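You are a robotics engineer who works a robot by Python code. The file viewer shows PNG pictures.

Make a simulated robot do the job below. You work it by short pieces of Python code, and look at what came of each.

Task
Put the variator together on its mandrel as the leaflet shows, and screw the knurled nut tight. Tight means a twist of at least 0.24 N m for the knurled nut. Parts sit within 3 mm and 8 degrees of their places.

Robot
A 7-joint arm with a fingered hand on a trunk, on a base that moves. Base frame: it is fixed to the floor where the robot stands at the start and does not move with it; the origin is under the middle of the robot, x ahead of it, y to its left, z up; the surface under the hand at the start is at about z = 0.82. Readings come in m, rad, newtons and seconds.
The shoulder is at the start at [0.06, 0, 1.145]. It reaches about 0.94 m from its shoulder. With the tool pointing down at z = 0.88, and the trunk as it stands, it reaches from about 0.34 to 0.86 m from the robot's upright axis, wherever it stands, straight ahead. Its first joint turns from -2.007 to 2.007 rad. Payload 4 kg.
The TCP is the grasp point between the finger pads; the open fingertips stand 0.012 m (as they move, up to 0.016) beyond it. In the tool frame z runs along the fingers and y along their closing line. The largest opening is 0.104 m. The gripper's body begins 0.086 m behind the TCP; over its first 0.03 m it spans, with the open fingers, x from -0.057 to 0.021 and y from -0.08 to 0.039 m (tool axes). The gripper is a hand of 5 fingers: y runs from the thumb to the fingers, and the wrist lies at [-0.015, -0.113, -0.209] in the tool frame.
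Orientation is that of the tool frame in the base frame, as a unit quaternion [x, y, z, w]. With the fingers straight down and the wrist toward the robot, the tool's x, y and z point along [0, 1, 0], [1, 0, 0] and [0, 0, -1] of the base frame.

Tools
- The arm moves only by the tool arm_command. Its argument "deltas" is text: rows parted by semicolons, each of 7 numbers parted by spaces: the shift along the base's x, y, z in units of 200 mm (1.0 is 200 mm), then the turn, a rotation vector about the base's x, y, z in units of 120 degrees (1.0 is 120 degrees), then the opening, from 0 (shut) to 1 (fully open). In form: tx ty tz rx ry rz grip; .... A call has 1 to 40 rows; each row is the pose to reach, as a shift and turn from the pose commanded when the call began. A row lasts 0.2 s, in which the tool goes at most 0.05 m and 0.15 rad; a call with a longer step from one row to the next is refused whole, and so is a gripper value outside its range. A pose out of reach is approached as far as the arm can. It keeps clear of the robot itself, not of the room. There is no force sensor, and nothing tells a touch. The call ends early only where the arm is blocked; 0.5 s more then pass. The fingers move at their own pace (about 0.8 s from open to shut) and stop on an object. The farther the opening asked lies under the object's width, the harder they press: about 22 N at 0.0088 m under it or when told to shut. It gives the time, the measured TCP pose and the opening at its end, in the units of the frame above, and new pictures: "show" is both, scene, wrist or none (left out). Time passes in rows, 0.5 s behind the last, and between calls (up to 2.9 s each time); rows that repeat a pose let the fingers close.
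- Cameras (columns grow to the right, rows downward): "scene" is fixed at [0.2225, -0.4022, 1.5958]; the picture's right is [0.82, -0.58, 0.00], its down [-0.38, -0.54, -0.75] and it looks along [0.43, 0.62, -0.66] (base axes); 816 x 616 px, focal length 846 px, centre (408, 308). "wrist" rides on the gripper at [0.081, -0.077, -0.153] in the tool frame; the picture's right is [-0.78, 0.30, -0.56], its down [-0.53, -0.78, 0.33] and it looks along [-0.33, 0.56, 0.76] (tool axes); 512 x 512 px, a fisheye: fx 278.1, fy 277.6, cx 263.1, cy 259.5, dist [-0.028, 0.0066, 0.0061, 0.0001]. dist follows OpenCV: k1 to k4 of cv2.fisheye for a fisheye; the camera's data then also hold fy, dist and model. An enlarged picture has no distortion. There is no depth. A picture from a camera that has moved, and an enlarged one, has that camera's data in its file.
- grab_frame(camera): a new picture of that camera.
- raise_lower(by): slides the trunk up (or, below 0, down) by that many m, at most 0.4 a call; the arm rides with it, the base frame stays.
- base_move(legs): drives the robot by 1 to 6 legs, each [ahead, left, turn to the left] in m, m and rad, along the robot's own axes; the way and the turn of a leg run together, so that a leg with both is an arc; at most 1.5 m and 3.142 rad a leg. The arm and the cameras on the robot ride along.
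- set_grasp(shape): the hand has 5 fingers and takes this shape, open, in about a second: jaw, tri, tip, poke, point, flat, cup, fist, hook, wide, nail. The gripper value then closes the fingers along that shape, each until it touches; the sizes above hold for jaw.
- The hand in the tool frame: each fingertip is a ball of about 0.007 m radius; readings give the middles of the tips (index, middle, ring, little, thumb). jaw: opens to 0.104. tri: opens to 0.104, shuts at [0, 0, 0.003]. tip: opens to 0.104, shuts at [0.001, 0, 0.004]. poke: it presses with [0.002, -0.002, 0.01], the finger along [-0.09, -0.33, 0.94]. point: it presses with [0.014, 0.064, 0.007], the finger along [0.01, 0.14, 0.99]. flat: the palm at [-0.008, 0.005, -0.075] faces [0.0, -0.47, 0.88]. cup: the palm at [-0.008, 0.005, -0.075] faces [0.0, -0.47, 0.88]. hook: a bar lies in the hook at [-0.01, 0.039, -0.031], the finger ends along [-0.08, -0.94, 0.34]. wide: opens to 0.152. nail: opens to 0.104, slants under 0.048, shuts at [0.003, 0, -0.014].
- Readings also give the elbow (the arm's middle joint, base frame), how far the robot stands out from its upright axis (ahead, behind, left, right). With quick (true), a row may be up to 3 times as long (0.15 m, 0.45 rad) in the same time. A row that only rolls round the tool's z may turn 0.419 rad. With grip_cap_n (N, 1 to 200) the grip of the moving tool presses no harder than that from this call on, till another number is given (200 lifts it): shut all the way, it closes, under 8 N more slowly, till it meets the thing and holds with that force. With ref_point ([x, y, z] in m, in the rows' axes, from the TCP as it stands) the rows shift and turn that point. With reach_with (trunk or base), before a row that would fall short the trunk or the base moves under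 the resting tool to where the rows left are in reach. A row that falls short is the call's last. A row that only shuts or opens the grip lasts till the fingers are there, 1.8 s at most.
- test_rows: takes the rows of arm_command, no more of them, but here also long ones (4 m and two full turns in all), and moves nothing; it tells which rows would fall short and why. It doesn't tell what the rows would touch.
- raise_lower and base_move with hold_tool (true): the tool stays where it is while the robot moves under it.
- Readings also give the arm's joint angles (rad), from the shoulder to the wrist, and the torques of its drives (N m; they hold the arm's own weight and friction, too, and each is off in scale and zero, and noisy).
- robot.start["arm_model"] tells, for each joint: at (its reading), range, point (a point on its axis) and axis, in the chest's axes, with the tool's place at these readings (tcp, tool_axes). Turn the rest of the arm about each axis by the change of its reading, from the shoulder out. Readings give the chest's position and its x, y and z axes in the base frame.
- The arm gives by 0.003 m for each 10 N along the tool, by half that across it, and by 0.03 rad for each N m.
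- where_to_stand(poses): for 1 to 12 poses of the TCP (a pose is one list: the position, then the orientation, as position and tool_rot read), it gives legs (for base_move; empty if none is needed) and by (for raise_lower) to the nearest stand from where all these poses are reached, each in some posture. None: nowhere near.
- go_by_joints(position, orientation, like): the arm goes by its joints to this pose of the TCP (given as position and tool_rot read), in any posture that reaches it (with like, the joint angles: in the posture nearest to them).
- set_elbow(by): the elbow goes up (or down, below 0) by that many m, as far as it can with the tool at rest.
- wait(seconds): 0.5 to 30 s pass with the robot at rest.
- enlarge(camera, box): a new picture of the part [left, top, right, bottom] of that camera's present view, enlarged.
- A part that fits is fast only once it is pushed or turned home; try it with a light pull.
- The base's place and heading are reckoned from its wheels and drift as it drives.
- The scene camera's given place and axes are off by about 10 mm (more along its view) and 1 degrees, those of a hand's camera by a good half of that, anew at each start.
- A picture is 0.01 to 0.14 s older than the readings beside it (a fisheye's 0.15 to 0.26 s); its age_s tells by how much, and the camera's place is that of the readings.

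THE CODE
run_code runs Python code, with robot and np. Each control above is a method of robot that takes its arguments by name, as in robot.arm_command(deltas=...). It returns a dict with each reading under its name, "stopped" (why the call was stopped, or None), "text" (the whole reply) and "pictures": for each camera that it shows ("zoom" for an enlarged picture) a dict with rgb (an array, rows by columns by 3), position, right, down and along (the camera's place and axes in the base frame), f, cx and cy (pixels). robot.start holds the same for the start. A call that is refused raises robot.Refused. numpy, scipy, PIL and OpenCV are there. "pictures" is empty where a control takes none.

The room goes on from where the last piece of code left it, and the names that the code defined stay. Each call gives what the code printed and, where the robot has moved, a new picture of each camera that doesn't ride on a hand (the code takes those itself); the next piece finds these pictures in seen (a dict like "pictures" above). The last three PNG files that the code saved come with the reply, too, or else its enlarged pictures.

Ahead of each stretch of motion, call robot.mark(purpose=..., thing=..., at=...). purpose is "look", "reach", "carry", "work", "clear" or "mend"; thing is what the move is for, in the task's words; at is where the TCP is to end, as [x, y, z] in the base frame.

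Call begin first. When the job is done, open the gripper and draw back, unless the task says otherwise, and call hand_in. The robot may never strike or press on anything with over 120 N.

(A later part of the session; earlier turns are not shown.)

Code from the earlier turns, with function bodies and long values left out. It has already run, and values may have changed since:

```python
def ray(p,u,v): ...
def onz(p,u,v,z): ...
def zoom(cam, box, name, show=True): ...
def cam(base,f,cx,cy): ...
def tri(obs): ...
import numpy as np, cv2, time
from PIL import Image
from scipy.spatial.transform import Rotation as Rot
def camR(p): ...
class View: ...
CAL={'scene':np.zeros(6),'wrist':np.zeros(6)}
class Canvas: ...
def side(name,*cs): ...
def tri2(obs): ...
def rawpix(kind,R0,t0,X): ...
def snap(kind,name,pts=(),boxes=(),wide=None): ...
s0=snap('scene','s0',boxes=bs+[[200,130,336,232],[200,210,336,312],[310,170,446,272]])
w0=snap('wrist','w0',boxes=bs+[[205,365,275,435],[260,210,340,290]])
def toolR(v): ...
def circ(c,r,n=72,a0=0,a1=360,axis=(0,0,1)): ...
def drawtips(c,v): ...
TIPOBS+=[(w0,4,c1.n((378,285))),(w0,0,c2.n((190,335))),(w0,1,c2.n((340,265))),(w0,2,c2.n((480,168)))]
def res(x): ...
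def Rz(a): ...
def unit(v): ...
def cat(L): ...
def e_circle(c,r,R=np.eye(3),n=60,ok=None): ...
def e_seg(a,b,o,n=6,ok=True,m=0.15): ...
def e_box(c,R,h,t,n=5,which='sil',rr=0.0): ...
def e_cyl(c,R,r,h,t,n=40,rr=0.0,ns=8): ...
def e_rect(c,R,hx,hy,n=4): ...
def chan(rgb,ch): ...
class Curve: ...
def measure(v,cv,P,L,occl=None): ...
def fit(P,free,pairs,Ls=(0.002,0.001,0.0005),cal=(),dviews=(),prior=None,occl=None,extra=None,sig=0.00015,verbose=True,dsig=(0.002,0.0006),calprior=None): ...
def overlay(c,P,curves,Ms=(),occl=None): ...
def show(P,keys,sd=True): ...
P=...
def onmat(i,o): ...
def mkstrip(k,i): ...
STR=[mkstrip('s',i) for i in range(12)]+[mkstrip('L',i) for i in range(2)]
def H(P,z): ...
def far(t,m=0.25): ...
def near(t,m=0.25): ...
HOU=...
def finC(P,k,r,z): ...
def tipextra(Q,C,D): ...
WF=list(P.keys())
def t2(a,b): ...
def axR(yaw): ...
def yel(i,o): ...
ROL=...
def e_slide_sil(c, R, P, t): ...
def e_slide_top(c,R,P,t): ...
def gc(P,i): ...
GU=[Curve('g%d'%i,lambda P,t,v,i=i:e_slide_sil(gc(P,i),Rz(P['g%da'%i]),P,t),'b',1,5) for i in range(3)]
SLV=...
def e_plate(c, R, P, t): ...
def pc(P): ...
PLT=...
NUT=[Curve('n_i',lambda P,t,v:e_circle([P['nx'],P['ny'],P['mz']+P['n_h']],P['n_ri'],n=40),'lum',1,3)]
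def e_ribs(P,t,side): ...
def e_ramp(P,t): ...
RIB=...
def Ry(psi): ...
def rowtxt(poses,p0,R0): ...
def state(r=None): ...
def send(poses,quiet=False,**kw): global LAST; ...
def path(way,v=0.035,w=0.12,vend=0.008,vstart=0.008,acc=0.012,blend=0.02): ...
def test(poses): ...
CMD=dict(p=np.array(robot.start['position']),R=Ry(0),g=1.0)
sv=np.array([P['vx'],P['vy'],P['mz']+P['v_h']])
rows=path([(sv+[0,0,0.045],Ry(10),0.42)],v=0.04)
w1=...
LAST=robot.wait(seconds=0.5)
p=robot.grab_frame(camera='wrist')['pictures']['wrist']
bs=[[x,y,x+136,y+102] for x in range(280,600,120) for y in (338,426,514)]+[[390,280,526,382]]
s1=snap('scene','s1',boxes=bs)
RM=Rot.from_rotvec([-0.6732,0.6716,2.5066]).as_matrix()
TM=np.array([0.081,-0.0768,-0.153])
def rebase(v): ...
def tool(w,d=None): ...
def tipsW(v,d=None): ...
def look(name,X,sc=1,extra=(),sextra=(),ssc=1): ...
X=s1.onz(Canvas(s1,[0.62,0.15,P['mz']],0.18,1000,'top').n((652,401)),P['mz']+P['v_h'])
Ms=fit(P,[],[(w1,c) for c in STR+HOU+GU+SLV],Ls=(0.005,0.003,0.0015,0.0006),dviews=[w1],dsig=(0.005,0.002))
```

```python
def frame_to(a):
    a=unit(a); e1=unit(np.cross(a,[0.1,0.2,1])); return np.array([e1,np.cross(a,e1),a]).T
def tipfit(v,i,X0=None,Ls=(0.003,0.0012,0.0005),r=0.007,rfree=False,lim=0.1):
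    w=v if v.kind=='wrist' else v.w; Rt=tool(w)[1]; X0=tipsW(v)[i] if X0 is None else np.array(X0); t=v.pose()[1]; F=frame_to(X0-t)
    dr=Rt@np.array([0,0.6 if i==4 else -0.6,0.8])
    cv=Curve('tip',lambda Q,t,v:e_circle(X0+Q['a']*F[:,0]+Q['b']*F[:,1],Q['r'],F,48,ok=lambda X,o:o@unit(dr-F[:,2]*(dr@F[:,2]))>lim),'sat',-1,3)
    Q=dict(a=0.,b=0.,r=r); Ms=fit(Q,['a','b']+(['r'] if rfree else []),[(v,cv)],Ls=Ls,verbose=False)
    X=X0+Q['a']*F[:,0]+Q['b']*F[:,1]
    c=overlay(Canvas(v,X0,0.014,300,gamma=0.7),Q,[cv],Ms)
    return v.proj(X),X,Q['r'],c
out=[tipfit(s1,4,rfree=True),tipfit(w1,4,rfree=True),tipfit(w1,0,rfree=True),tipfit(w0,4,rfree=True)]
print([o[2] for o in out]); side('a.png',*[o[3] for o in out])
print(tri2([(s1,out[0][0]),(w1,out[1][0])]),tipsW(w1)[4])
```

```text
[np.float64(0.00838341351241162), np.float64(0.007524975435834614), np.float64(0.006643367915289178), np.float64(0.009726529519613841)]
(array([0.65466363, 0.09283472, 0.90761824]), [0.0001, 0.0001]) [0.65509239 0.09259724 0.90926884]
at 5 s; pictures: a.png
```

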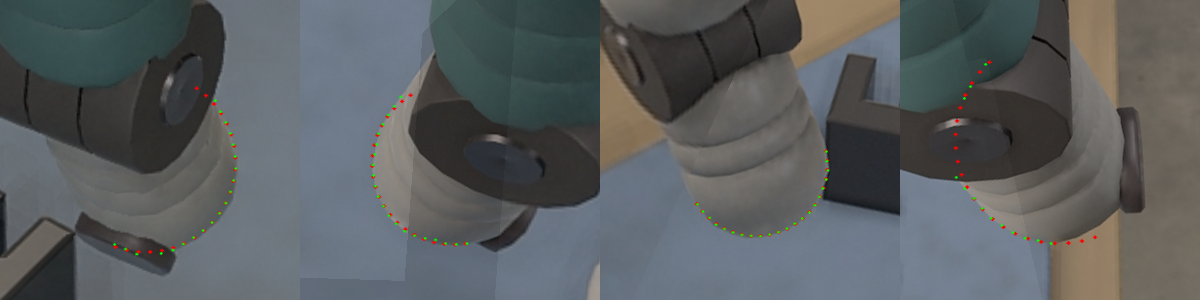

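```python
RT={4:0.0075,0:0.0067,1:0.0067,2:0.0067}
new=[(s1,4),(w1,4),(w1,0)]
out=[tipfit(v,i,r=RT[i]) for v,i in new]
TIPOBS+=[(v,i,o[0]) for (v,i),o in zip(new,out)]
def tipextra(Q,C,D):
    r=[]
    for v,i,m in TIPOBS:
        w=v if v.kind=='wrist' else v.w; d=D.get(w.name,w.d)
        ps=v.pose(C[v.kind],d); X=tipsW(v,d)[i]; dep=(X-ps[1])@ps[0][:,2]; r.append((v.proj(X,ps)-m)*dep/(0.001 if w is w0 else 0.0006))
    return np.concatenate(r)
WF2=[k for k in WF]
t=time.time()
Ms=fit(P,WF2,[(v,c) for v in (s0,w0,w1) for c in STR+HOU],Ls=(0.0006,),cal=('scene','wrist'),dviews=[w0,w1],dsig=(0.0015,0.0008),extra=tipextra)
print(time.time()-t); show(P,WF[:26]); print(CAL,w0.d,w1.d); print(tipextra(P,CAL,{}).round(1))
def refit_parts():
    fr=['r_r','r_h']+['r%d%s'%(i,k) for i in range(6) for k in 'xya']
    fit(P,fr,[(v,c) for v in (s0,w0) for c in ROL],Ls=(0.003,0.0015,0.0006)); show(P,fr)
    fr=['g_hl','g_hw','g_h']+['g%d%s'%(i,k) for i in range(3) for k in 'xya']
    fit(P,fr,[(v,c) for v in (s0,w0) for c in GU],Ls=(0.002,0.001,0.0005)); show(P,fr)
    fr='px py pa'.split(); fit(P,fr,[(v,c) for v in (s0,w0) for c in PLT],Ls=(0.002,0.001,0.0005)); show(P,fr)
    fr='nx ny'.split(); fit(P,fr,[(v,c) for v in (s0,w0) for c in NUT],Ls=(0.002,0.001,0.0005)); show(P,fr)
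    fr='rib_z rib_y rib_hw flo_z ramp_r'.split(); fit(P,fr,[(v,c) for v in (s0,w0) for c in RIB],Ls=(0.002,0.001,0.0005)); show(P,fr)
refit_parts()
fit(P,['vx','vy'],[(v,c) for v in (s1,w1) for c in SLV],Ls=(0.002,0.001,0.0005)); show(P,['vx','vy'])
for w in (w0,w1):
    p,R=tool(w); print((p-w.cmd[0]).round(4),Rot.from_matrix(R@w.cmd[1].T).as_rotvec().round(4))
```

```text
view s0 n 877 / 940 median |r| mm 0.035
  view w0 n 776 / 916 median |r| mm 0.05
  view w1 n 549 / 766 median |r| mm 0.046
63.80568599700928
  mz 0.8324(1.0), hx 0.5803(0.7), hy 0.2137(0.7), hyaw 0.0980(4.0), rim_z 0.8742(0.9), rim_ro 0.0506(0.2), rim_ri 0.0476(0.2), hub_z 0.8713(0.9), hub_ro 0.0157(0.1), hub_ri 0.0129(0.1), man_z 0.9123(0.8), man_r 0.0049(0.0), fin_z 0.8889(0.8), fin_rc 0.0452(0.2), fin_hl 0.0046(0.0), fin_hw 0.0019(0.0), post_z 0.8760(0.9), post_rc 0.0419(0.1), post_hl 0.0066(0.1), post_hw 0.0063(0.0), s_hl 0.0078(0.0), s_hw 0.0027(0.0), s_h 0.0028(0.1), s_yaw 0.1012(5.1), L_hl 0.0298(0.1), L_hw 0.0027(0.1)
{'scene': array([ 0.01157956, -0.00446454,  0.0038972 ,  0.00875963, -0.00940938,
        0.00642418]), 'wrist': array([-6.47564631e-03, -1.05910411e-02,  6.97146267e-06, -1.88566472e-04,
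       -3.86381442e-03,  1.22368382e-02])} [ 5.01069991e-05 -7.20048107e-04  4.71929682e-04  3.89472400e-04
 -4.54011765e-04  7.16902489e-04] [-4.57332096e-05  6.98003205e-04 -6.90806973e-04 -4.37570365e-04
  4.40793430e-04 -7.26000396e-04]
[-0.8 -0.5  1.1  0.7  0.5 -0.1 -0.9 -0.4  0.6  0.5  0.9  0.4 -1.2  0.1
 -0.3 -0.5 -0.5 -0.3 -0.7  0.4  0.9  0.1  0.2 -0.5]
  view s0 n 300 / 336 median |r| mm 0.037
  view w0 n 284 / 336 median |r| mm 0.035
  r_r 0.0089(0.0), r_h 0.0070(0.0), r0x 0.5602(0.0), r0y 0.3170(0.1), r0a 1.2544(11.5), r1x 0.5974(0.1), r1y 0.3406(0.1), r1a 1.4435(12.7), r2x 0.6762(0.1), r2y 0.2612(0.1), r2a 1.8782(11.1), r3x 0.7178(0.1), r3y 0.2845(0.1), r3a 1.4005(11.0), r4x 0.7089(0.1), r4y 0.2266(0.0), r4a -0.5090(11.1), r5x 0.6737(0.1), r5y 0.0114(0.0), r5a 0.4499(11.1)
  view s0 n 132 / 132 median |r| mm 0.034
  view w0 n 132 / 132 median |r| mm 0.047
  g_hl 0.0065(0.0), g_hw 0.0065(0.0), g_h 0.0170(0.1), g0x 0.6725(0.1), g0y 0.1381(0.1), g0a 0.2262(15.5), g1x 0.7575(0.1), g1y 0.0558(0.0), g1a -0.7696(9.2), g2x 0.5020(0.0), g2y 0.1083(0.1), g2a 2.7402(10.5)
  view s0 n 229 / 231 median |r| mm 0.106
  view w0 n 203 / 231 median |r| mm 0.069
  px 0.6775(0.0), py 0.3725(0.0), pa -1.5457(1.4)
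  view s0 n 40 / 40 median |r| mm 0.062
  view w0 n 40 / 40 median |r| mm 0.098
  nx 0.5527(0.1), ny 0.4352(0.1)
  view s0 n 230 / 240 median |r| mm 0.061
  view w0 n 240 / 240 median |r| mm 0.09
  rib_z 0.8699(0.0), rib_y 0.0089(0.0), rib_hw 0.0009(0.0), flo_z 0.8613(0.1), ramp_r 0.0301(0.0)
  view s1 n 123 / 140 median |r| mm 0.088
  view w1 n 127 / 140 median |r| mm 0.049
  vx 0.6359(0.0), vy 0.0719(0.0)
[ 0.0004 -0.0003  0.0016] [-0.0008  0.001  -0.    ]
[-0.0008 -0.0017  0.002 ] [-0.0003 -0.0027 -0.002 ]
at 5 s; pictures: none, as the robot has not moved
```

```python
BIAS=np.array([-0.0008,-0.0017,0.002])
def G(op): return op/0.1038
def to(p): return np.array(p,float)-BIAS
def mark(purpose,thing,at): robot.mark(purpose=purpose,thing=thing,at=[round(float(a),4) for a in at])
sv=np.array([P['vx'],P['vy'],P['mz']+P['v_h']]); gp=sv+[0,0,-0.005+0.0032]
mark('reach','sleeve',gp)
rows=path([(to(gp+[0,0,0.028]),Ry(20),0.42),(to(gp),Ry(20),0.38)],blend=0.012,vend=0.004); print(len(rows))
send(rows)
s2,w2=look('2',sv,extra=[[0.59,0.09,0.83],[0.59,0.02,0.83],[0.672,0.138,0.84],list(H(P,0.87))+[2]])
Ms=fit(P,[],[(w2,c) for c in STR+HOU+GU[:1]],Ls=(0.004,0.002,0.0006),dviews=[w2],dsig=(0.003,0.002))
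def rep(w):
    p,R=tool(w); print('tool',p.round(4),'- cmd mm',((p-w.cmd[0])*1e3).round(1),'mrad',(Rot.from_matrix(R@w.cmd[1].T).as_rotvec()*1e3).round(1),'d',(w.d*1e3).round(1)); return p-w.cmd[0]
rep(w2); print(tipsW(w2)[[0,4]].round(4),tipsW(w2)[[0,4]].mean(0)-sv)
side('b.png',overlay(drawtips(Canvas(s2,sv,0.04,700),s2),P,SLV),overlay(drawtips(Canvas(w2,sv,0.04,700),w2),P,SLV))
```

```text
5
t 6.3 pos [0.6352 0.0727 0.8662] psi 20.0 err mm [-1.5 -0.9  1.7] mrad [-1.   5.6  0.8] open 0.0408 stopped None
   tips [[0.0, 27.1, 4.1], [-9.5, -4.2, -47.4], [-25.2, -6.5, -55.4], [-36.2, -8.5, -61.9], [0.5, -26.5, 2.1]]
   q [0.194, 0.923, 0.318, 1.641, -0.278, 0.003, -0.15] tau [-0.21, -22.42, 2.13, -6.16, 0.24, -0.78, 0.08]
  view w2 n 741 / 840 median |r| mm 0.072
tool [0.6355 0.0707 0.867 ] - cmd mm [-1.2 -2.9  2.5] mrad [-2.2  3.7  0.2] d [-1.2 -0.8 -0.3  0.3 -1.4  1.1]
[[0.6609 0.08   0.8628]
 [0.6104 0.0621 0.865 ]] [-0.00019579 -0.00083509 -0.00443885]
at 6 s; pictures: scene, b.png
```

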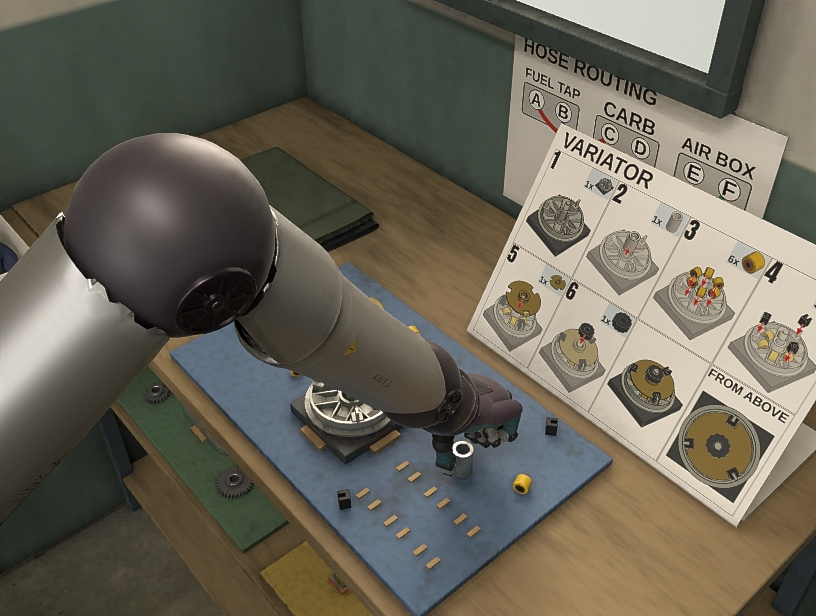

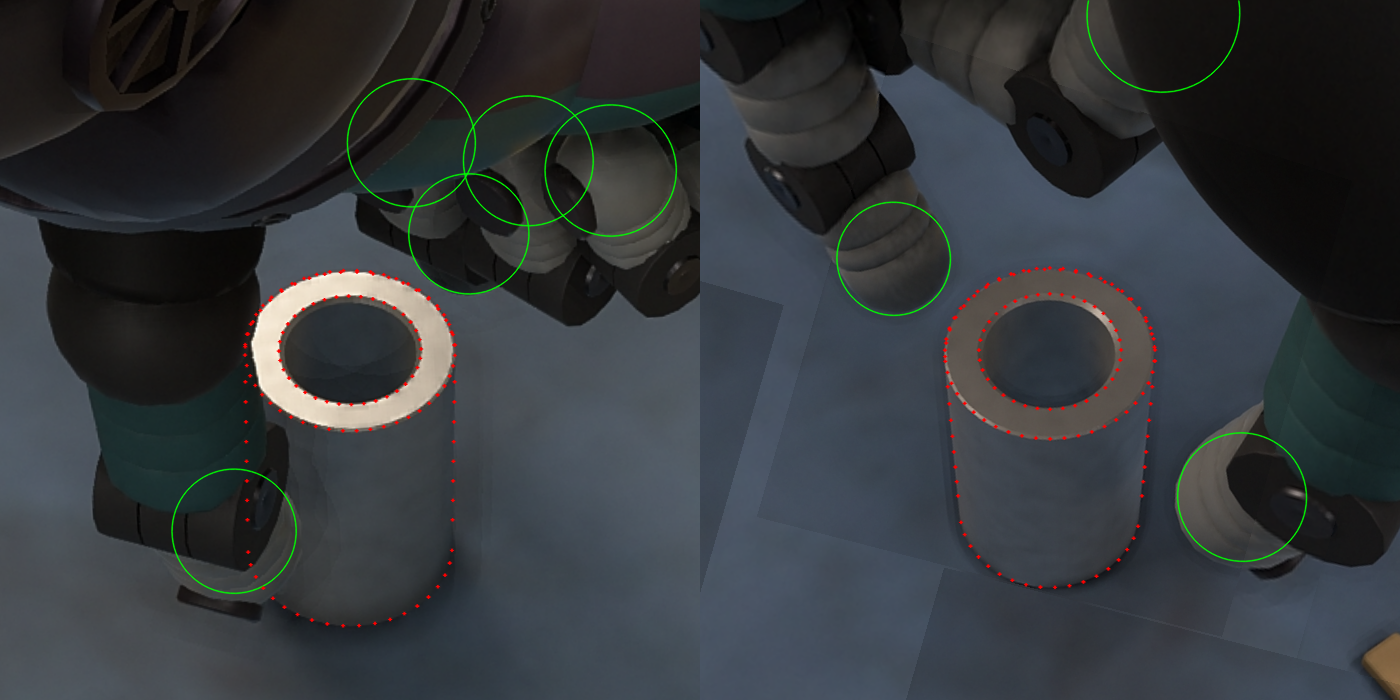

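```python
BIAS=np.array([-0.001,-0.0023,0.0023])
def grip(g,cap=None,n=1):
    kw={} if cap is None else dict(grip_cap_n=cap)
    return send([(CMD['p'],CMD['R'],g)]*n,**kw)
r=grip(0.0,12)
assert 0.018<r['opening']<0.028
tg=H(P,P['man_z']+0.004+0.0347)
mark('carry','sleeve',H(P,0.884))
rows=path([(CMD['p']+[0,0,0.07],Ry(22),0),(to(tg+[0,0,0.008]),Ry(35.6),0),(to(tg),Ry(35.6),0)],blend=0.03,vend=0.004); print(len(rows))
print([np.round(r[0],3).tolist() for r in rows])
send(rows)
Xs=H(P,0.935)
s3,w3=look('3',Xs,extra=[H(P,0.9),H(P,0.87),list(H(P,0.87))+[2]],sextra=[H(P,0.87)])
Ms=fit(P,[],[(w3,c) for c in HOU+RIB],Ls=(0.004,0.002,0.0006),dviews=[w3],dsig=(0.003,0.002)); rep(w3)
side('b.png',drawtips(Canvas(s3,H(P,0.92),0.05,700),s3),overlay(drawtips(Canvas(w3,H(P,0.91),0.06,700),w3),P,HOU,Ms))
```

```text
t 7.9 pos [0.6349 0.0727 0.8658] psi 20.0 err mm [-1.8 -0.9  1.3] mrad [-1.   5.6  0.8] open 0.0184 stopped None
   tips [[1.2, 17.0, 4.0], [-9.0, -3.0, -49.2], [-25.1, -6.9, -57.3], [-35.6, -7.6, -63.1], [-0.9, -17.2, 3.1]]
   q [0.194, 0.923, 0.316, 1.641, -0.276, 0.005, -0.15] tau [-0.26, -22.76, 2.45, -7.13, 0.18, -0.93, 0.09]
9
[[0.637, 0.074, 0.877], [0.637, 0.074, 0.9], [0.634, 0.081, 0.929], [0.623, 0.109, 0.94], [0.611, 0.138, 0.945], [0.6, 0.168, 0.949], [0.59, 0.195, 0.953], [0.583, 0.212, 0.955], [0.581, 0.216, 0.949]]
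t 10.1 pos [0.5808 0.2141 0.952 ] psi 35.7 err mm [-0.5 -1.9  3.3] mrad [0.9 1.8 2.5] open 0.0193 stopped None
   tips [[0.4, 15.5, 3.2], [-7.9, -2.0, -58.7], [-25.2, -5.3, -65.2], [-37.4, -6.3, -70.9], [1.2, -16.9, 3.6]]
   q [0.026, 0.716, 0.431, 1.726, -0.281, 0.143, -0.134] tau [0.39, -20.91, 2.48, -8.19, 0.25, -0.88, 0.11]
  view w3 n 599 / 742 median |r| mm 0.083
tool [0.5811 0.2096 0.9542] - cmd mm [-0.2 -6.4  5.5] mrad [-0.7  4.7 -1.6] d [-2.   2.2 -2.9  0.3 -4.1  2.6]
at 10 s; pictures: scene, b.png
```

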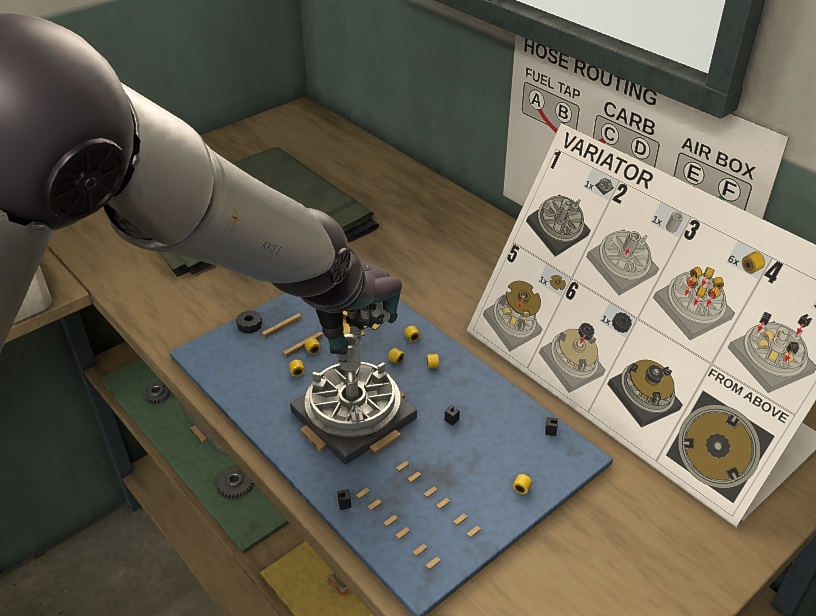

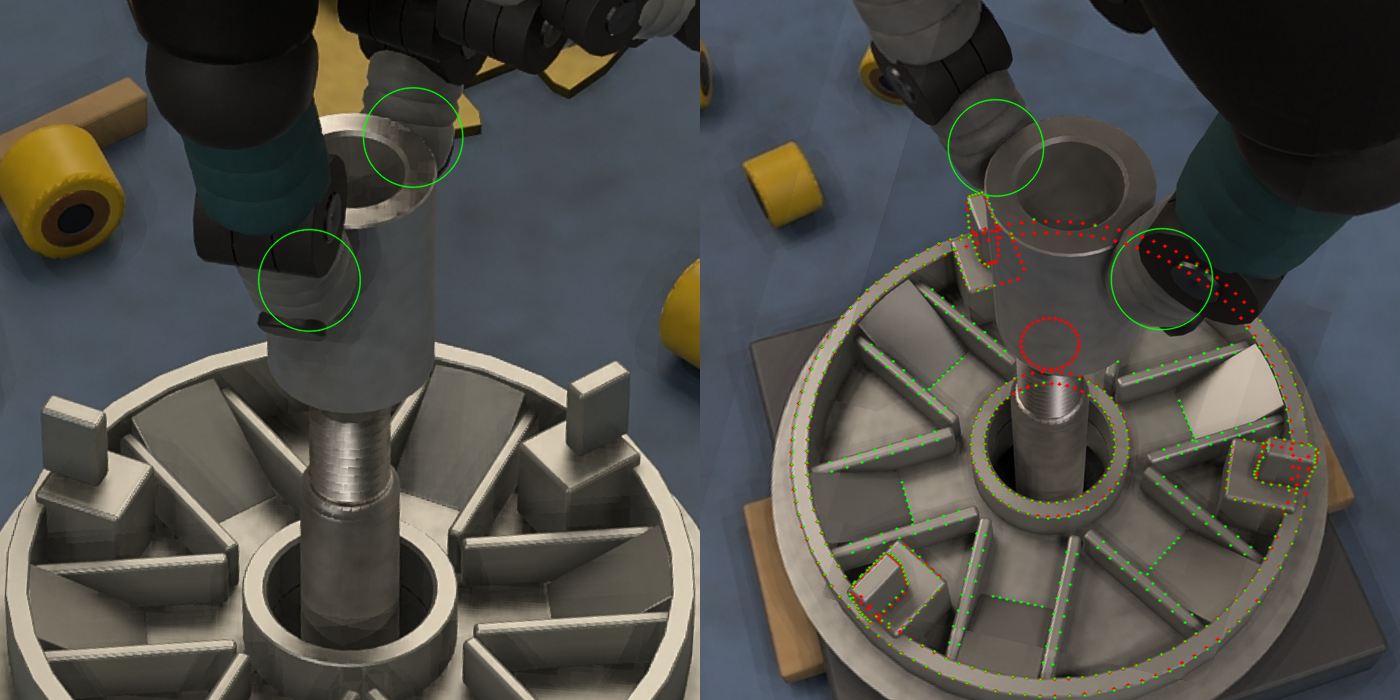

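```python
def settle():
    global LAST
    LAST=robot.wait(seconds=0.5)
settle(); state()
s3,w3=look('3',Xs,extra=[H(P,0.9),H(P,0.87),list(H(P,0.87))+[2]],sextra=[H(P,0.87)])
def segdist(X,t,a,b):
    # distance between the sight lines t->X and the segment a-b, and whether the segment is nearer than X
    s=np.linspace(0,1,12)[:,None]; Q=a+(b-a)*s; D=X-t; Ln=np.linalg.norm(D,axis=1); D=D/Ln[:,None]
    al=(Q-t)@D.T; dist=np.sqrt(np.maximum(((Q-t)**2).sum(1)[:,None]-al**2,0)); dist[al>Ln[None,:]+0.002]=1
    return dist.min(0)
def handcaps(v):
    w=v if v.kind=='wrist' else v.w; p,R=tool(w); T=v.tips; W=lambda q:p+R@np.array(q)
    i,th=T[0],T[4]
    return [(W(i),W(i+[0,0.010,-0.016]),0.0082),(W(i+[0,0.010,-0.016]),W(i+[0,0.02,-0.045]),0.0105),(W(th),W(th+[0,-0.015,-0.012]),0.0092),(W(th+[0,-0.015,-0.012]),W([0.0,-0.04,-0.055]),0.012),(W([0,-0.04,-0.06]),W([-0.01,-0.04,-0.1]),0.024),
            (W([-0.01,0.018,-0.04]),W([-0.04,0.018,-0.05]),0.022),(W([-0.015,0.0,-0.1]),W([-0.015,-0.08,-0.17]),0.045)]
EXC=[]
def occl(v,cv,X):
    t=v.pose()[1]; m=np.zeros(len(X),bool)
    for a,b,r in handcaps(v): m|=segdist(X,t,a,b)<r
    if not cv.name.startswith('h_'):
        for a,b,r in EXC: m|=segdist(X,t,np.array(a),np.array(b))<r
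    return m
EXC[:]=[(H(P,0.925),H(P,0.945),0.0135)]
Ms=fit(P,[],[(w3,c) for c in HOU+RIB],Ls=(0.004,0.002,0.0006),dviews=[w3],dsig=(0.003,0.002),occl=occl); rep(w3)
def HR(Q): return Rot.from_rotvec([Q['ta'],Q['tb'],0]).as_matrix()
def HC(Q): return np.array([Q['cx'],Q['cy'],Q['cz']])
HSL=[Curve('h_o',lambda Q,t,v:e_circle(HC(Q),P['v_r'],HR(Q),n=48,ok=near(t,0.1)),'lum',0,3),Curve('h_i',lambda Q,t,v:e_circle(HC(Q),P['v_ri'],HR(Q),n=36),'lum',0,3),
     Curve('h_s',lambda Q,t,v:e_cyl(HC(Q)-HR(Q)[:,2]*P['v_h']/2,HR(Q),P['v_r'],P['v_h']/2,t,48,0.0004,ns=14),'lum',0,3)]
p,R=tool(w3); Q=dict(cx=p[0],cy=p[1],cz=p[2]+0.0013,ta=0.,tb=0.)
M2=fit(Q,list(Q),[(v,c) for v in (s3,w3) for c in HSL],Ls=(0.002,0.001,0.0005),occl=occl); show(Q,list(Q))
print('top',(HC(Q)-H(P,0))*1e3,'bottom',(HC(Q)-HR(Q)[:,2]*P['v_h']-H(P,0))*1e3)
side('b.png',overlay(drawtips(Canvas(s3,H(P,0.93),0.035,700),s3),Q,HSL,M2,occl),overlay(drawtips(Canvas(w3,H(P,0.93),0.035,700),w3),Q,HSL,M2,occl))
```

```text
t 10.6 pos [0.5808 0.214  0.952 ] psi 35.7 err mm [-0.5 -2.   3.3] mrad [3.6 2.6 2.5] open 0.019 stopped None
   tips [[0.4, 15.5, 3.2], [-7.9, -2.0, -58.7], [-25.1, -4.5, -64.8], [-37.4, -6.3, -70.9], [1.2, -16.9, 3.6]]
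   q [0.028, 0.717, 0.433, 1.726, -0.281, 0.14, -0.134] tau [0.3, -21.0, 3.27, -7.77, 0.25, -0.87, 0.06]
  view w3 n 531 / 562 median |r| mm 0.074
tool [0.5805 0.2129 0.9518] - cmd mm [-0.9 -3.1  3.1] mrad [3.9 3.1 0.6] d [ 0.5  0.6 -0.5 -0.4 -0.8  0.2]
  view s3 n 70 / 72 median |r| mm 0.046
  view w3 n 108 / 112 median |r| mm 0.064
  cx 0.5800(0.1), cy 0.2140(0.1), cz 0.9547(0.1), ta -0.0051(3.0), tb 0.0025(3.5)
top [-3.37646253e-01  2.78277712e-01  9.54741006e+02] bottom [-4.26481385e-01  9.60209249e-02  9.18849501e+02]
at 11 s; pictures: scene, b.png
```

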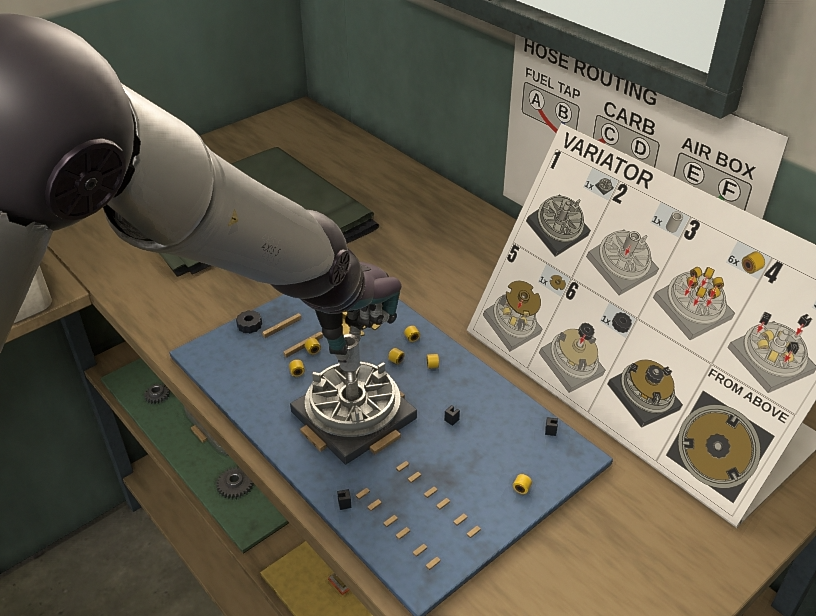

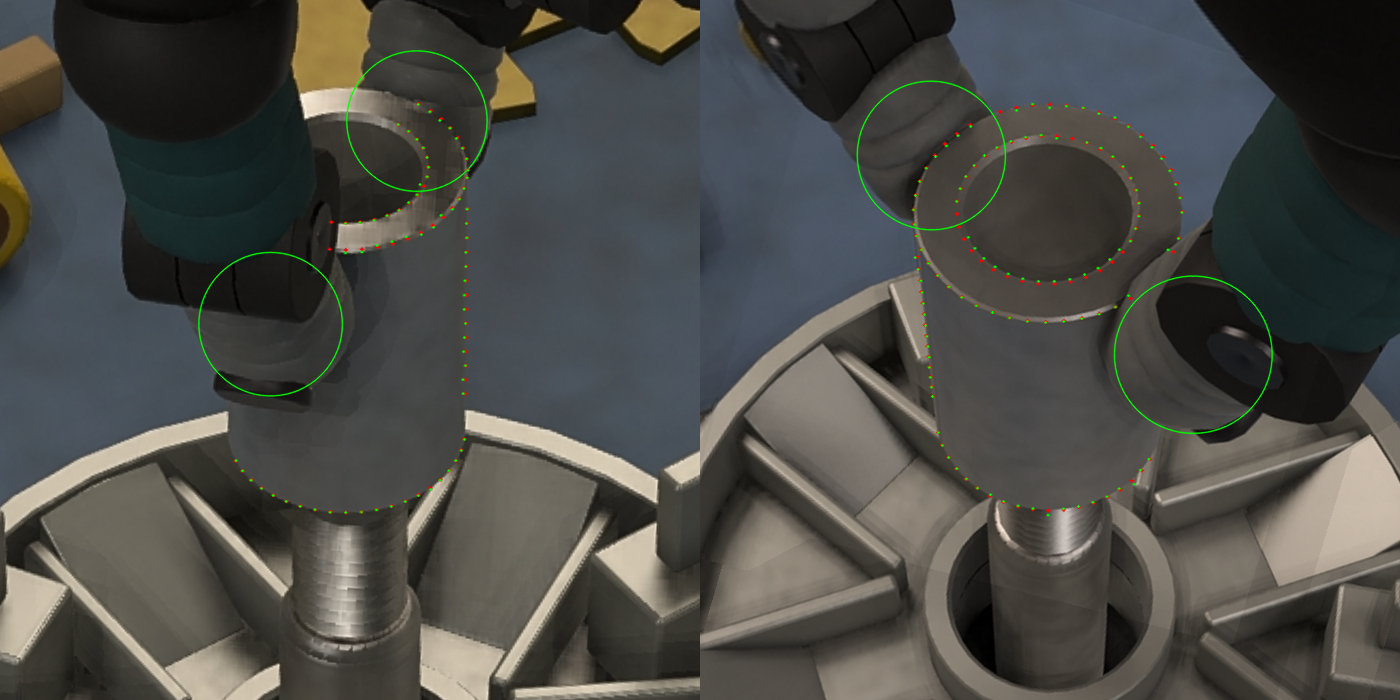

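```python
def toolplane(w,n,axis,val):
    p,R=tool(w); t,d=w.rays(n); a=R.T@(t-p); b=R.T@d; return a+b*(val-a[axis])/b[axis]
c=Canvas(w2,sv,0.04,700); print('middle distal joint at opening 0.04',toolplane(w2,c.n((348,143)),0,-0.003).round(4),'index joint',toolplane(w2,c.n((88,185)),0,0.007).round(4),'thumb joint',toolplane(w2,c.n((607,512)),0,0.008).round(4))
mark('carry','sleeve',H(P,0.882))
p0=CMD['p'].copy(); dxy=np.array([0.0004,-0.0001,0])
rows=path([(p0+dxy+[0,0,-0.008],CMD['R'],0),(p0+dxy+[0,0,0.8853-0.9547],CMD['R'],0)],v=0.012,vstart=0.005,vend=0.004,acc=0.004,blend=0.002); print(len(rows))
send(rows); settle()
s4,w4=look('4',H(P,0.885),extra=[list(H(P,0.87))+[2]])
EXC[:]=[(H(P,0.86),H(P,0.88),0.0135),(H(P,0.88),H(P,0.91),0.0075)]
Ms=fit(P,[],[(w4,c) for c in HOU+RIB],Ls=(0.003,0.0015,0.0006),dviews=[w4],dsig=(0.003,0.002),occl=occl); rep(w4)
Q.update(cx=P['hx'],cy=P['hy'],cz=0.8853)
M2=fit(Q,['cx','cy','cz'],[(v,c) for v in (s4,w4) for c in HSL[:2]],Ls=(0.002,0.001,0.0005),occl=occl); show(Q,list(Q))
side('b.png',overlay(drawtips(Canvas(s4,H(P,0.89),0.045,700),s4),Q,HSL[:2],M2,occl),overlay(drawtips(Canvas(w4,H(P,0.89),0.045,700),w4),Q,HSL[:2],M2,occl))
```

```text
middle distal joint at opening 0.04 [-0.003   0.0043 -0.0299] index joint [ 0.007  0.036 -0.009] thumb joint [ 0.008  -0.0374 -0.0169]
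7
t 12.5 pos [0.5806 0.2149 0.8821] psi 35.7 err mm [-1.1 -1.   2.8] mrad [0.9 1.8 2.5] open 0.0184 stopped None
   tips [[0.3, 14.3, 4.2], [-7.9, -2.0, -58.7], [-25.1, -4.5, -64.8], [-37.4, -6.3, -70.9], [1.1, -16.5, 3.2]]
   q [-0.047, 0.864, 0.337, 1.71, -0.295, -0.007, -0.133] tau [-1.58, -21.95, 3.58, -8.21, 0.35, -1.44, 0.15]
  view w4 n 333 / 361 median |r| mm 0.085
tool [0.581  0.2144 0.8818] - cmd mm [-0.7 -1.5  2.5] mrad [ 2.2  2.  -0.1] d [ 0.3  0.7 -1.1  0.1 -0.7  0.2]
  view s4 n 26 / 27 median |r| mm 0.145
  view w4 n 51 / 52 median |r| mm 0.064
  cx 0.5800(0.1), cy 0.2142(0.1), cz 0.8852(0.1), ta -0.0051, tb 0.0025
at 13 s; pictures: scene, b.png
```

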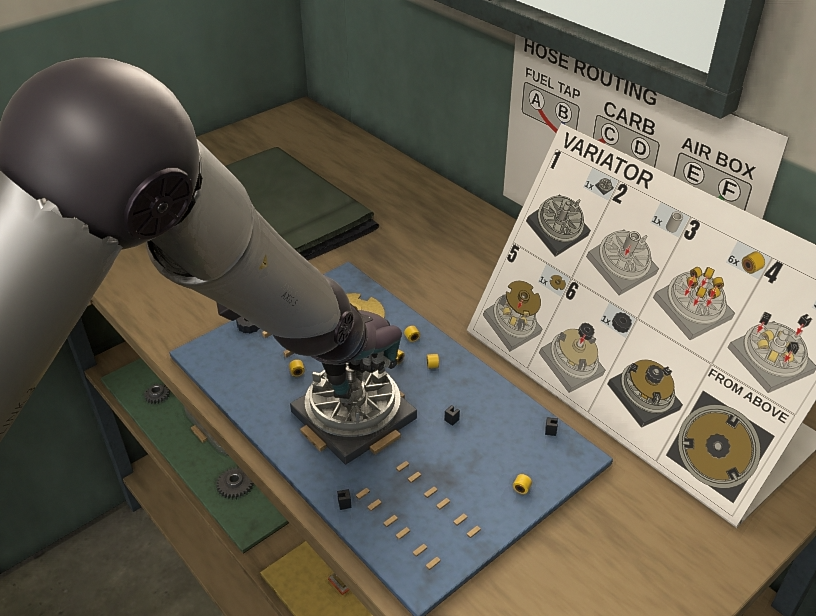

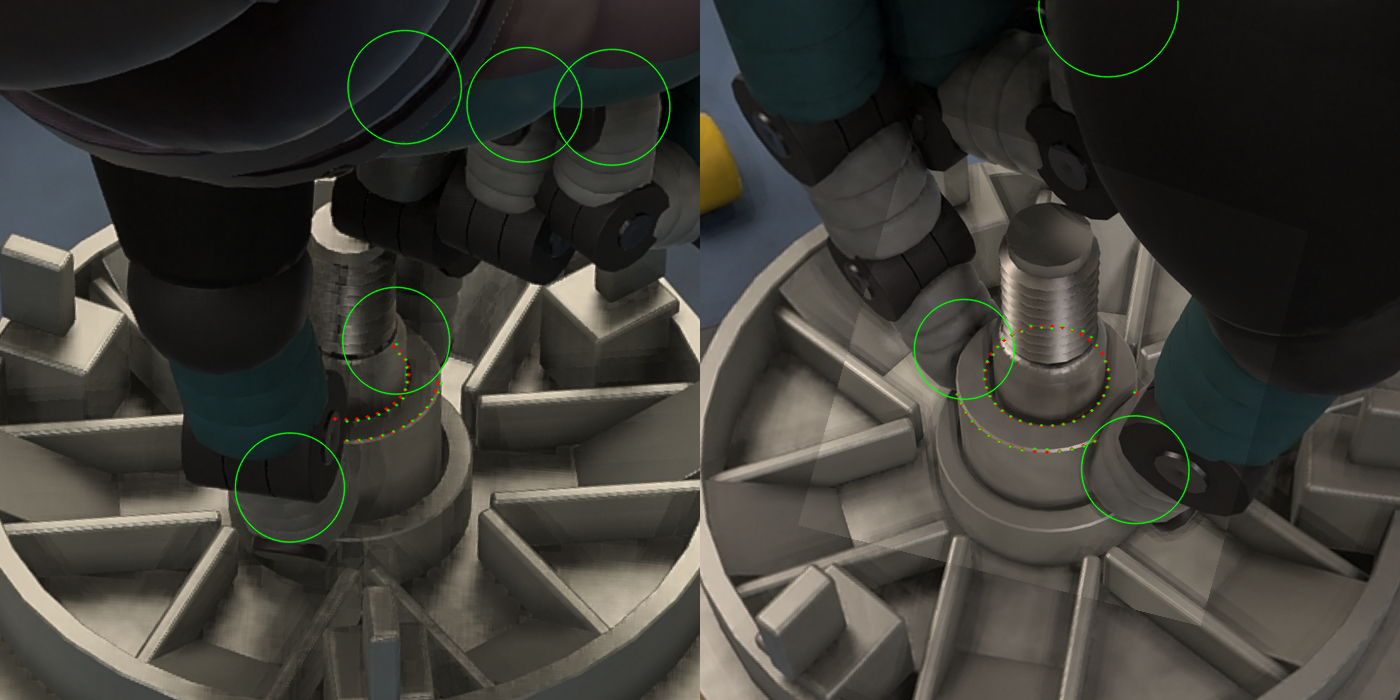

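```python
BIAS=np.array([-0.0008,-0.002,0.0026])
def rc(i): return np.array([P['r%dx'%i],P['r%dy'%i],P['mz']+P['r_r']])
mark('clear','sleeve',H(P,0.935))
grip(G(0.027))
gp=rc(5)+[0,0,0.0045+0.0035]; psi=np.degrees(P['r5a'])
mark('reach','roller',gp)
p0=CMD['p'].copy()
rows=path([(p0+[0,0,0.015],CMD['R'],G(0.031)),(p0+[0,0,0.062],CMD['R'],G(0.031)),(to(gp+[0,0,0.06]),Ry(psi),G(0.026)),(to(gp+[0,0,0.02]),Ry(psi),G(0.026))],blend=0.018,vstart=0.005,acc=0.009,vend=0.005)
print([np.round(r[0],3).tolist() for r in rows])
send(rows); settle()
s5,w5=look('5',rc(5)+[0,0,0.01],extra=[[0.59,0.09,0.83],[0.59,0.02,0.83],[0.53,0.02,0.83],[0.672,0.138,0.84],[0.7575,0.056,0.84],list(H(P,0.87))+[1.5]],sextra=[H(P,0.87)])
EXC[:]=[(H(P,0.86),H(P,0.88),0.0135),(H(P,0.88),H(P,0.904),0.0075)]
Ms=fit(P,[],[(w5,c) for c in STR+HOU+GU[:2]],Ls=(0.003,0.0015,0.0006),dviews=[w5],dsig=(0.003,0.002),occl=occl); rep(w5)
fr=['r5x','r5y','r5a']; show(P,fr,False); M2=fit(P,fr,[(v,ROL[5]) for v in (s5,w5)],occl=occl); show(P,fr)
side('b.png',overlay(drawtips(Canvas(s5,rc(5)+[0,0,0.01],0.04,700),s5),P,[ROL[5]],M2,occl),overlay(drawtips(Canvas(w5,rc(5)+[0,0,0.01],0.04,700),w5),P,[ROL[5]],M2,occl))
Canvas(s5,H(P,0.88),0.06,800).save('a.png')
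```

```text
t 14.0 pos [0.5805 0.2147 0.88  ] psi 35.6 err mm [-1.2 -1.2  0.7] mrad [ 4.5 -0.   0.7] open 0.025 stopped None
   tips [[-0.6, 18.8, 4.2], [-8.4, -3.1, -58.4], [-25.4, -4.7, -65.2], [-37.6, -6.3, -70.1], [-0.5, -22.6, 2.8]]
   q [-0.047, 0.866, 0.337, 1.71, -0.295, -0.009, -0.134] tau [0.12, -21.87, 2.68, -6.16, 0.17, -0.77, 0.06]
[[0.582, 0.216, 0.889], [0.582, 0.216, 0.907], [0.583, 0.214, 0.933], [0.596, 0.185, 0.936], [0.61, 0.154, 0.931], [0.624, 0.123, 0.926], [0.638, 0.092, 0.92], [0.652, 0.062, 0.915], [0.666, 0.031, 0.91], [0.674, 0.014, 0.894], [0.675, 0.013, 0.876], [0.675, 0.013, 0.867]]
t 16.9 pos [0.6721 0.0121 0.8675] psi 25.7 err mm [-2.4 -1.3  0.8] mrad [ 1.7 -1.1 -1.9] open 0.0262 stopped None
   tips [[1.1, 21.1, 4.6], [-8.3, -5.1, -48.1], [-25.0, -7.4, -56.2], [-35.8, -7.4, -62.6], [0.1, -20.7, 3.0]]
   q [0.473, 1.063, 0.572, 1.461, -0.358, 0.188, -0.415] tau [-0.13, -24.02, 4.24, -6.89, 0.2, -0.81, 0.13]
  view w5 n 606 / 668 median |r| mm 0.082
tool [0.6725 0.0109 0.8684] - cmd mm [-2.  -2.5  1.7] mrad [ 3.  -2.9 -2.3] d [ 1.1 -1.8 -0.6 -0.7 -1.   0.5]
  r5x 0.6737, r5y 0.0114, r5a 0.4499
  view s5 n 23 / 23 median |r| mm 0.037
  view w5 n 42 / 48 median |r| mm 0.025
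  r5x 0.6738(0.1), r5y 0.0115(0.1), r5a 0.4498(15.9)
at 17 s; pictures: scene, b.png, a.png
```

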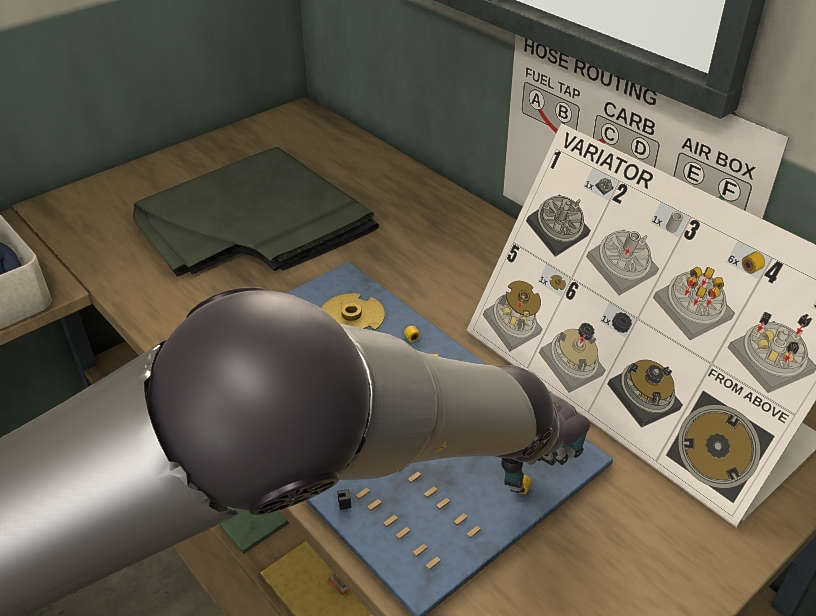

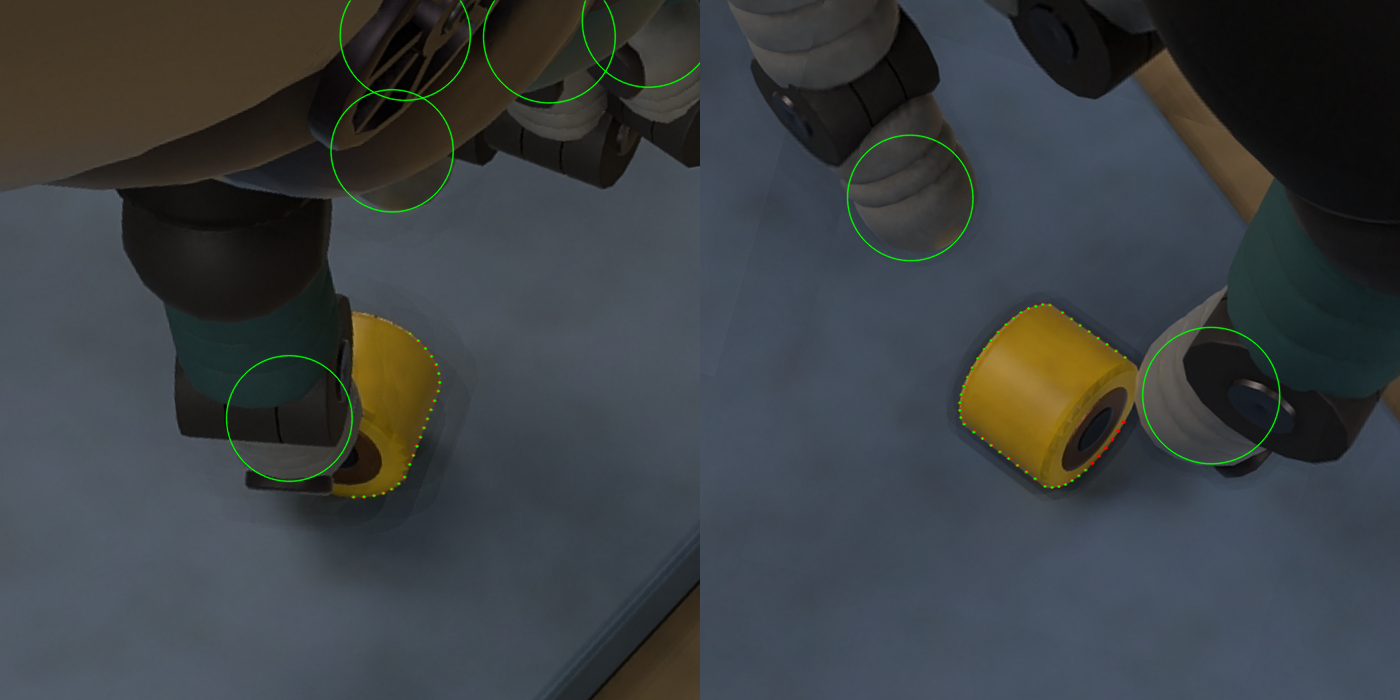

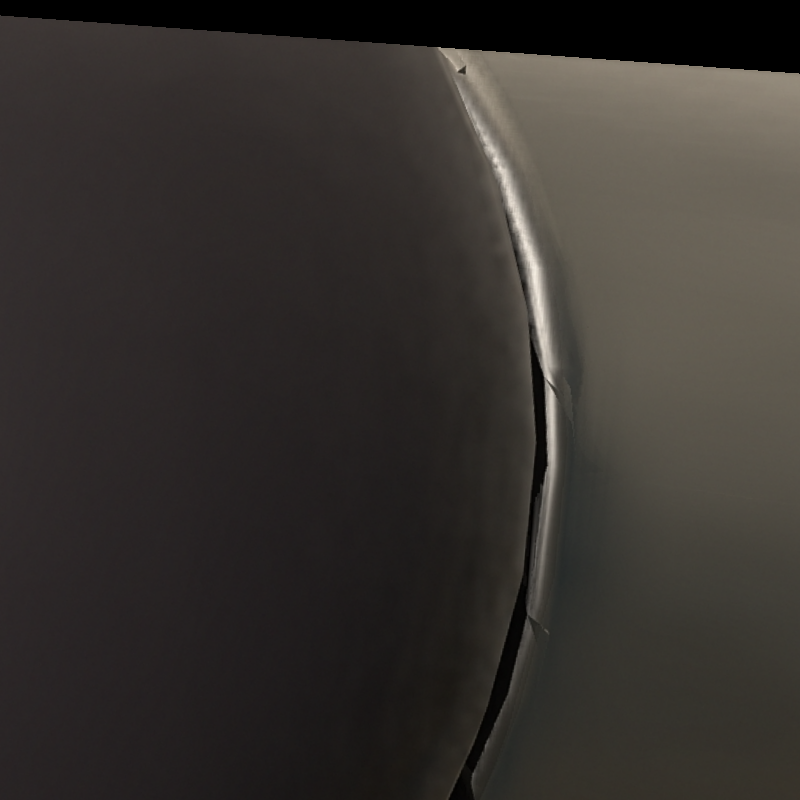

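```python
def bias(w): return tool(w)[0]-w.cmd[0]
def tdir(k): a=P['hyaw']+np.pi/6+k*np.pi/3; return np.array([np.cos(a),np.sin(a),0])
def tpos(k,z,r=0.0258): return H(P,z)+r*tdir(k)
def tpsi(k,near):
    a=np.degrees(P['hyaw'])+30+60*k+90; return a+180*np.round((near-a)/180)
def curpsi(): return np.degrees(np.arctan2(CMD['R'][1,1],CMD['R'][0,1]))
TIPM=np.array([0.0004,0,0.0036])
def pick_roller(i,k,psi2,w,up=0.0045,zc=0.922,cap=8):
    global BIAS,GOFF
    BIAS=bias(w); a=np.degrees(P['r%da'%i]); psi=a+180*np.round((curpsi()-a)/180); R=Ry(psi)
    gp=rc(i)+[0,0,up]-R@TIPM; mark('reach','roller',gp)
    send(path([(to(gp),R,CMD['g'])],vend=0.004,vstart=0.006,acc=0.008)+[(to(gp),R,CMD['g'])],quiet=True)
    r=grip(0.0,cap); assert 0.006<r['opening']<0.018,r['opening']
    BIAS=0.5*(BIAS+BH)
    R2=Ry(psi2); tg=tpos(k,0.888+up)-R2@TIPM; mark('carry','roller',tg-[0,0,0.012]); BIAS=BH.copy()
    p0=CMD['p']; a=np.array([p0[0],p0[1],zc-BIAS[2]-0.004]); b=to([tg[0],tg[1],zc])
    rows=path([(a,R,0),(b,R2,0),(to(tg),R2,0)],blend=0.016,vend=0.005,vstart=0.006,acc=0.01)
    print([np.round(r[0],3).tolist() for r in rows]); send(rows); settle()
BH=np.array([-0.0008,-0.0022,0.0025])
def RR(Q): return Rz(Q['ya'])@Rot.from_rotvec([0,Q['el'],0]).as_matrix()@axR(0)
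def yel2(i,o): return (i[:,0]-i[:,2]>0.45*i[:,0])&(o[:,0]-o[:,2]<0.4*o[:,0]+3)
HRO=[Curve('h_r',lambda Q,t,v:e_cyl(HC(Q),RR(Q),P['r_r'],P['r_h'],t,56,0.001,ns=10),'sat',-1,6,yel2)]
def occl2(v,cv,X):
    # for a held part: only what stands clearly in front of it
    t=v.pose()[1]; m=np.zeros(len(X),bool)
    for a,b,r in handcaps(v)[2:]: m|=segdist(X,t,a,b)<r-0.0008
    return m
PLACED=[]
def base_exc(): return [(H(P,0.86),H(P,0.875),0.0135),(H(P,0.88),H(P,0.904),0.0075)]+[(X,X,0.0115) for X in PLACED]
def locate(w,extra=()):
    EXC[:]=base_exc()+list(extra)
    Ms=fit(P,[],[(w,c) for c in HOU+RIB+STR],Ls=(0.003,0.0015,0.0006),dviews=[w],dsig=(0.003,0.002),occl=occl); rep(w); return Ms
def see_held_roller(name,k,up=0.0045,usescene=True):
    X=np.array(LAST['position'])-[0,0,0.008]
    s,w=look(name,X,extra=[list(H(P,0.87))+[2.0],H(P,0.87)],sextra=[])
    Ms=locate(w,[(X,X,0.014)]); p,R=tool(w); c=p+R@(TIPM+[0,0,up])
    Q=dict(cx=c[0],cy=c[1],cz=c[2],ya=np.radians(curpsi()),el=0.)
    M2=fit(Q,list(Q),[(v,cv) for v in ((s,w) if usescene else (w,)) for cv in HRO],Ls=(0.0025,0.0012,0.0005),occl=occl2,prior=dict(cx=(None,.002),cy=(None,.002),cz=(None,.002),ya=(None,.1),el=(None,.1))); show(Q,list(Q))
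    d=HC(Q)-H(P,0); td=tdir(k); print('radial %.1f tangential %.1f z %.4f yaw err %.1f el %.1f'%(d@td*1e3,d@np.cross([0,0,1],td)*1e3,Q['cz'],np.degrees(Q['ya'])-tpsi(k,np.degrees(Q['ya'])),np.degrees(Q['el'])),'in tool',(R.T@(HC(Q)-p)*1e3).round(1))
    side('b.png',*[overlay(drawtips(Canvas(v,X-[0,0,0.006],0.04,700),v),Q,HRO,M2,occl2) for v in (s,w)])
    return s,w,Q
pick_roller(5,4,tpsi(4,0),w5)
s6,w6,Q=see_held_roller('6',4)
Qs=dict(cx=P['hx'],cy=P['hy'],cz=0.8835,ta=0.,tb=0.); M=fit(Qs,['cx','cy','cz'],[(v,c) for v in (s6,w6) for c in HSL[:2]],Ls=(0.002,0.001,0.0005),occl=occl); show(Qs,list(Qs))
side('a.png',*[overlay(Canvas(v,H(P,0.885),0.025,500),Qs,HSL[:2],M,occl) for v in (s6,w6)])
```

```text
t 19.9 pos [0.6729 0.0119 0.8498] psi 25.7 err mm [-3.1 -1.7  2. ] mrad [ 1.7 -1.1 -1.7] open 0.0093 stopped None
   tips [[1.2, 10.2, 4.0], [-8.5, -4.7, -53.2], [-25.5, -6.1, -61.3], [-34.7, -7.9, -66.7], [0.0, -13.7, 2.7]]
   q [0.461, 1.103, 0.557, 1.443, -0.365, 0.164, -0.419] tau [0.21, -25.02, 4.97, -6.08, 0.31, -0.68, 0.06]
[[0.676, 0.014, 0.858], [0.676, 0.014, 0.877], [0.676, 0.014, 0.906], [0.662, 0.04, 0.916], [0.647, 0.07, 0.917], [0.631, 0.099, 0.917], [0.616, 0.129, 0.918], [0.6, 0.158, 0.919], [0.588, 0.183, 0.918], [0.584, 0.19, 0.903], [0.584, 0.19, 0.894]]
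t 22.6 pos [0.5821 0.1877 0.8955] psi 5.8 err mm [-1.6 -2.1  1.9] mrad [0.  0.  2.4] open 0.0098 stopped None
   tips [[1.2, 10.2, 4.0], [-7.6, -2.8, -58.5], [-25.2, -5.7, -64.3], [-37.2, -6.3, -69.6], [0.6, -13.5, 3.3]]
   q [-0.599, 0.792, -0.293, 1.78, 0.061, -0.028, 0.295] tau [0.24, -20.93, -1.68, -7.07, 0.27, -0.81, 0.05]
  view w6 n 525 / 568 median |r| mm 0.076
tool [0.5825 0.1871 0.896 ] - cmd mm [-1.2 -2.7  2.4] mrad [3.  0.7 4.6] d [ 0.7  1.9  0.5 -0.3 -0.7  0.4]
  view s6 n 53 / 54 median |r| mm 0.063
  view w6 n 52 / 54 median |r| mm 0.057
  cx 0.5814(0.1), cy 0.1875(0.1), cz 0.8879(0.1), ya 0.1433(13.9), el -0.0142(17.5)
radial 26.1 tangential -1.5 z 0.8879 yaw err 2.6 el -0.8 in tool [ 0.5 -1.1  8.2]
  view s6 n 14 / 21 median |r| mm 0.135
  view w6 n 56 / 56 median |r| mm 0.028
  cx 0.5803(0.1), cy 0.2141(0.1), cz 0.8846(0.2), ta 0.0000, tb 0.0000
at 23 s; pictures: scene, b.png, a.png
```

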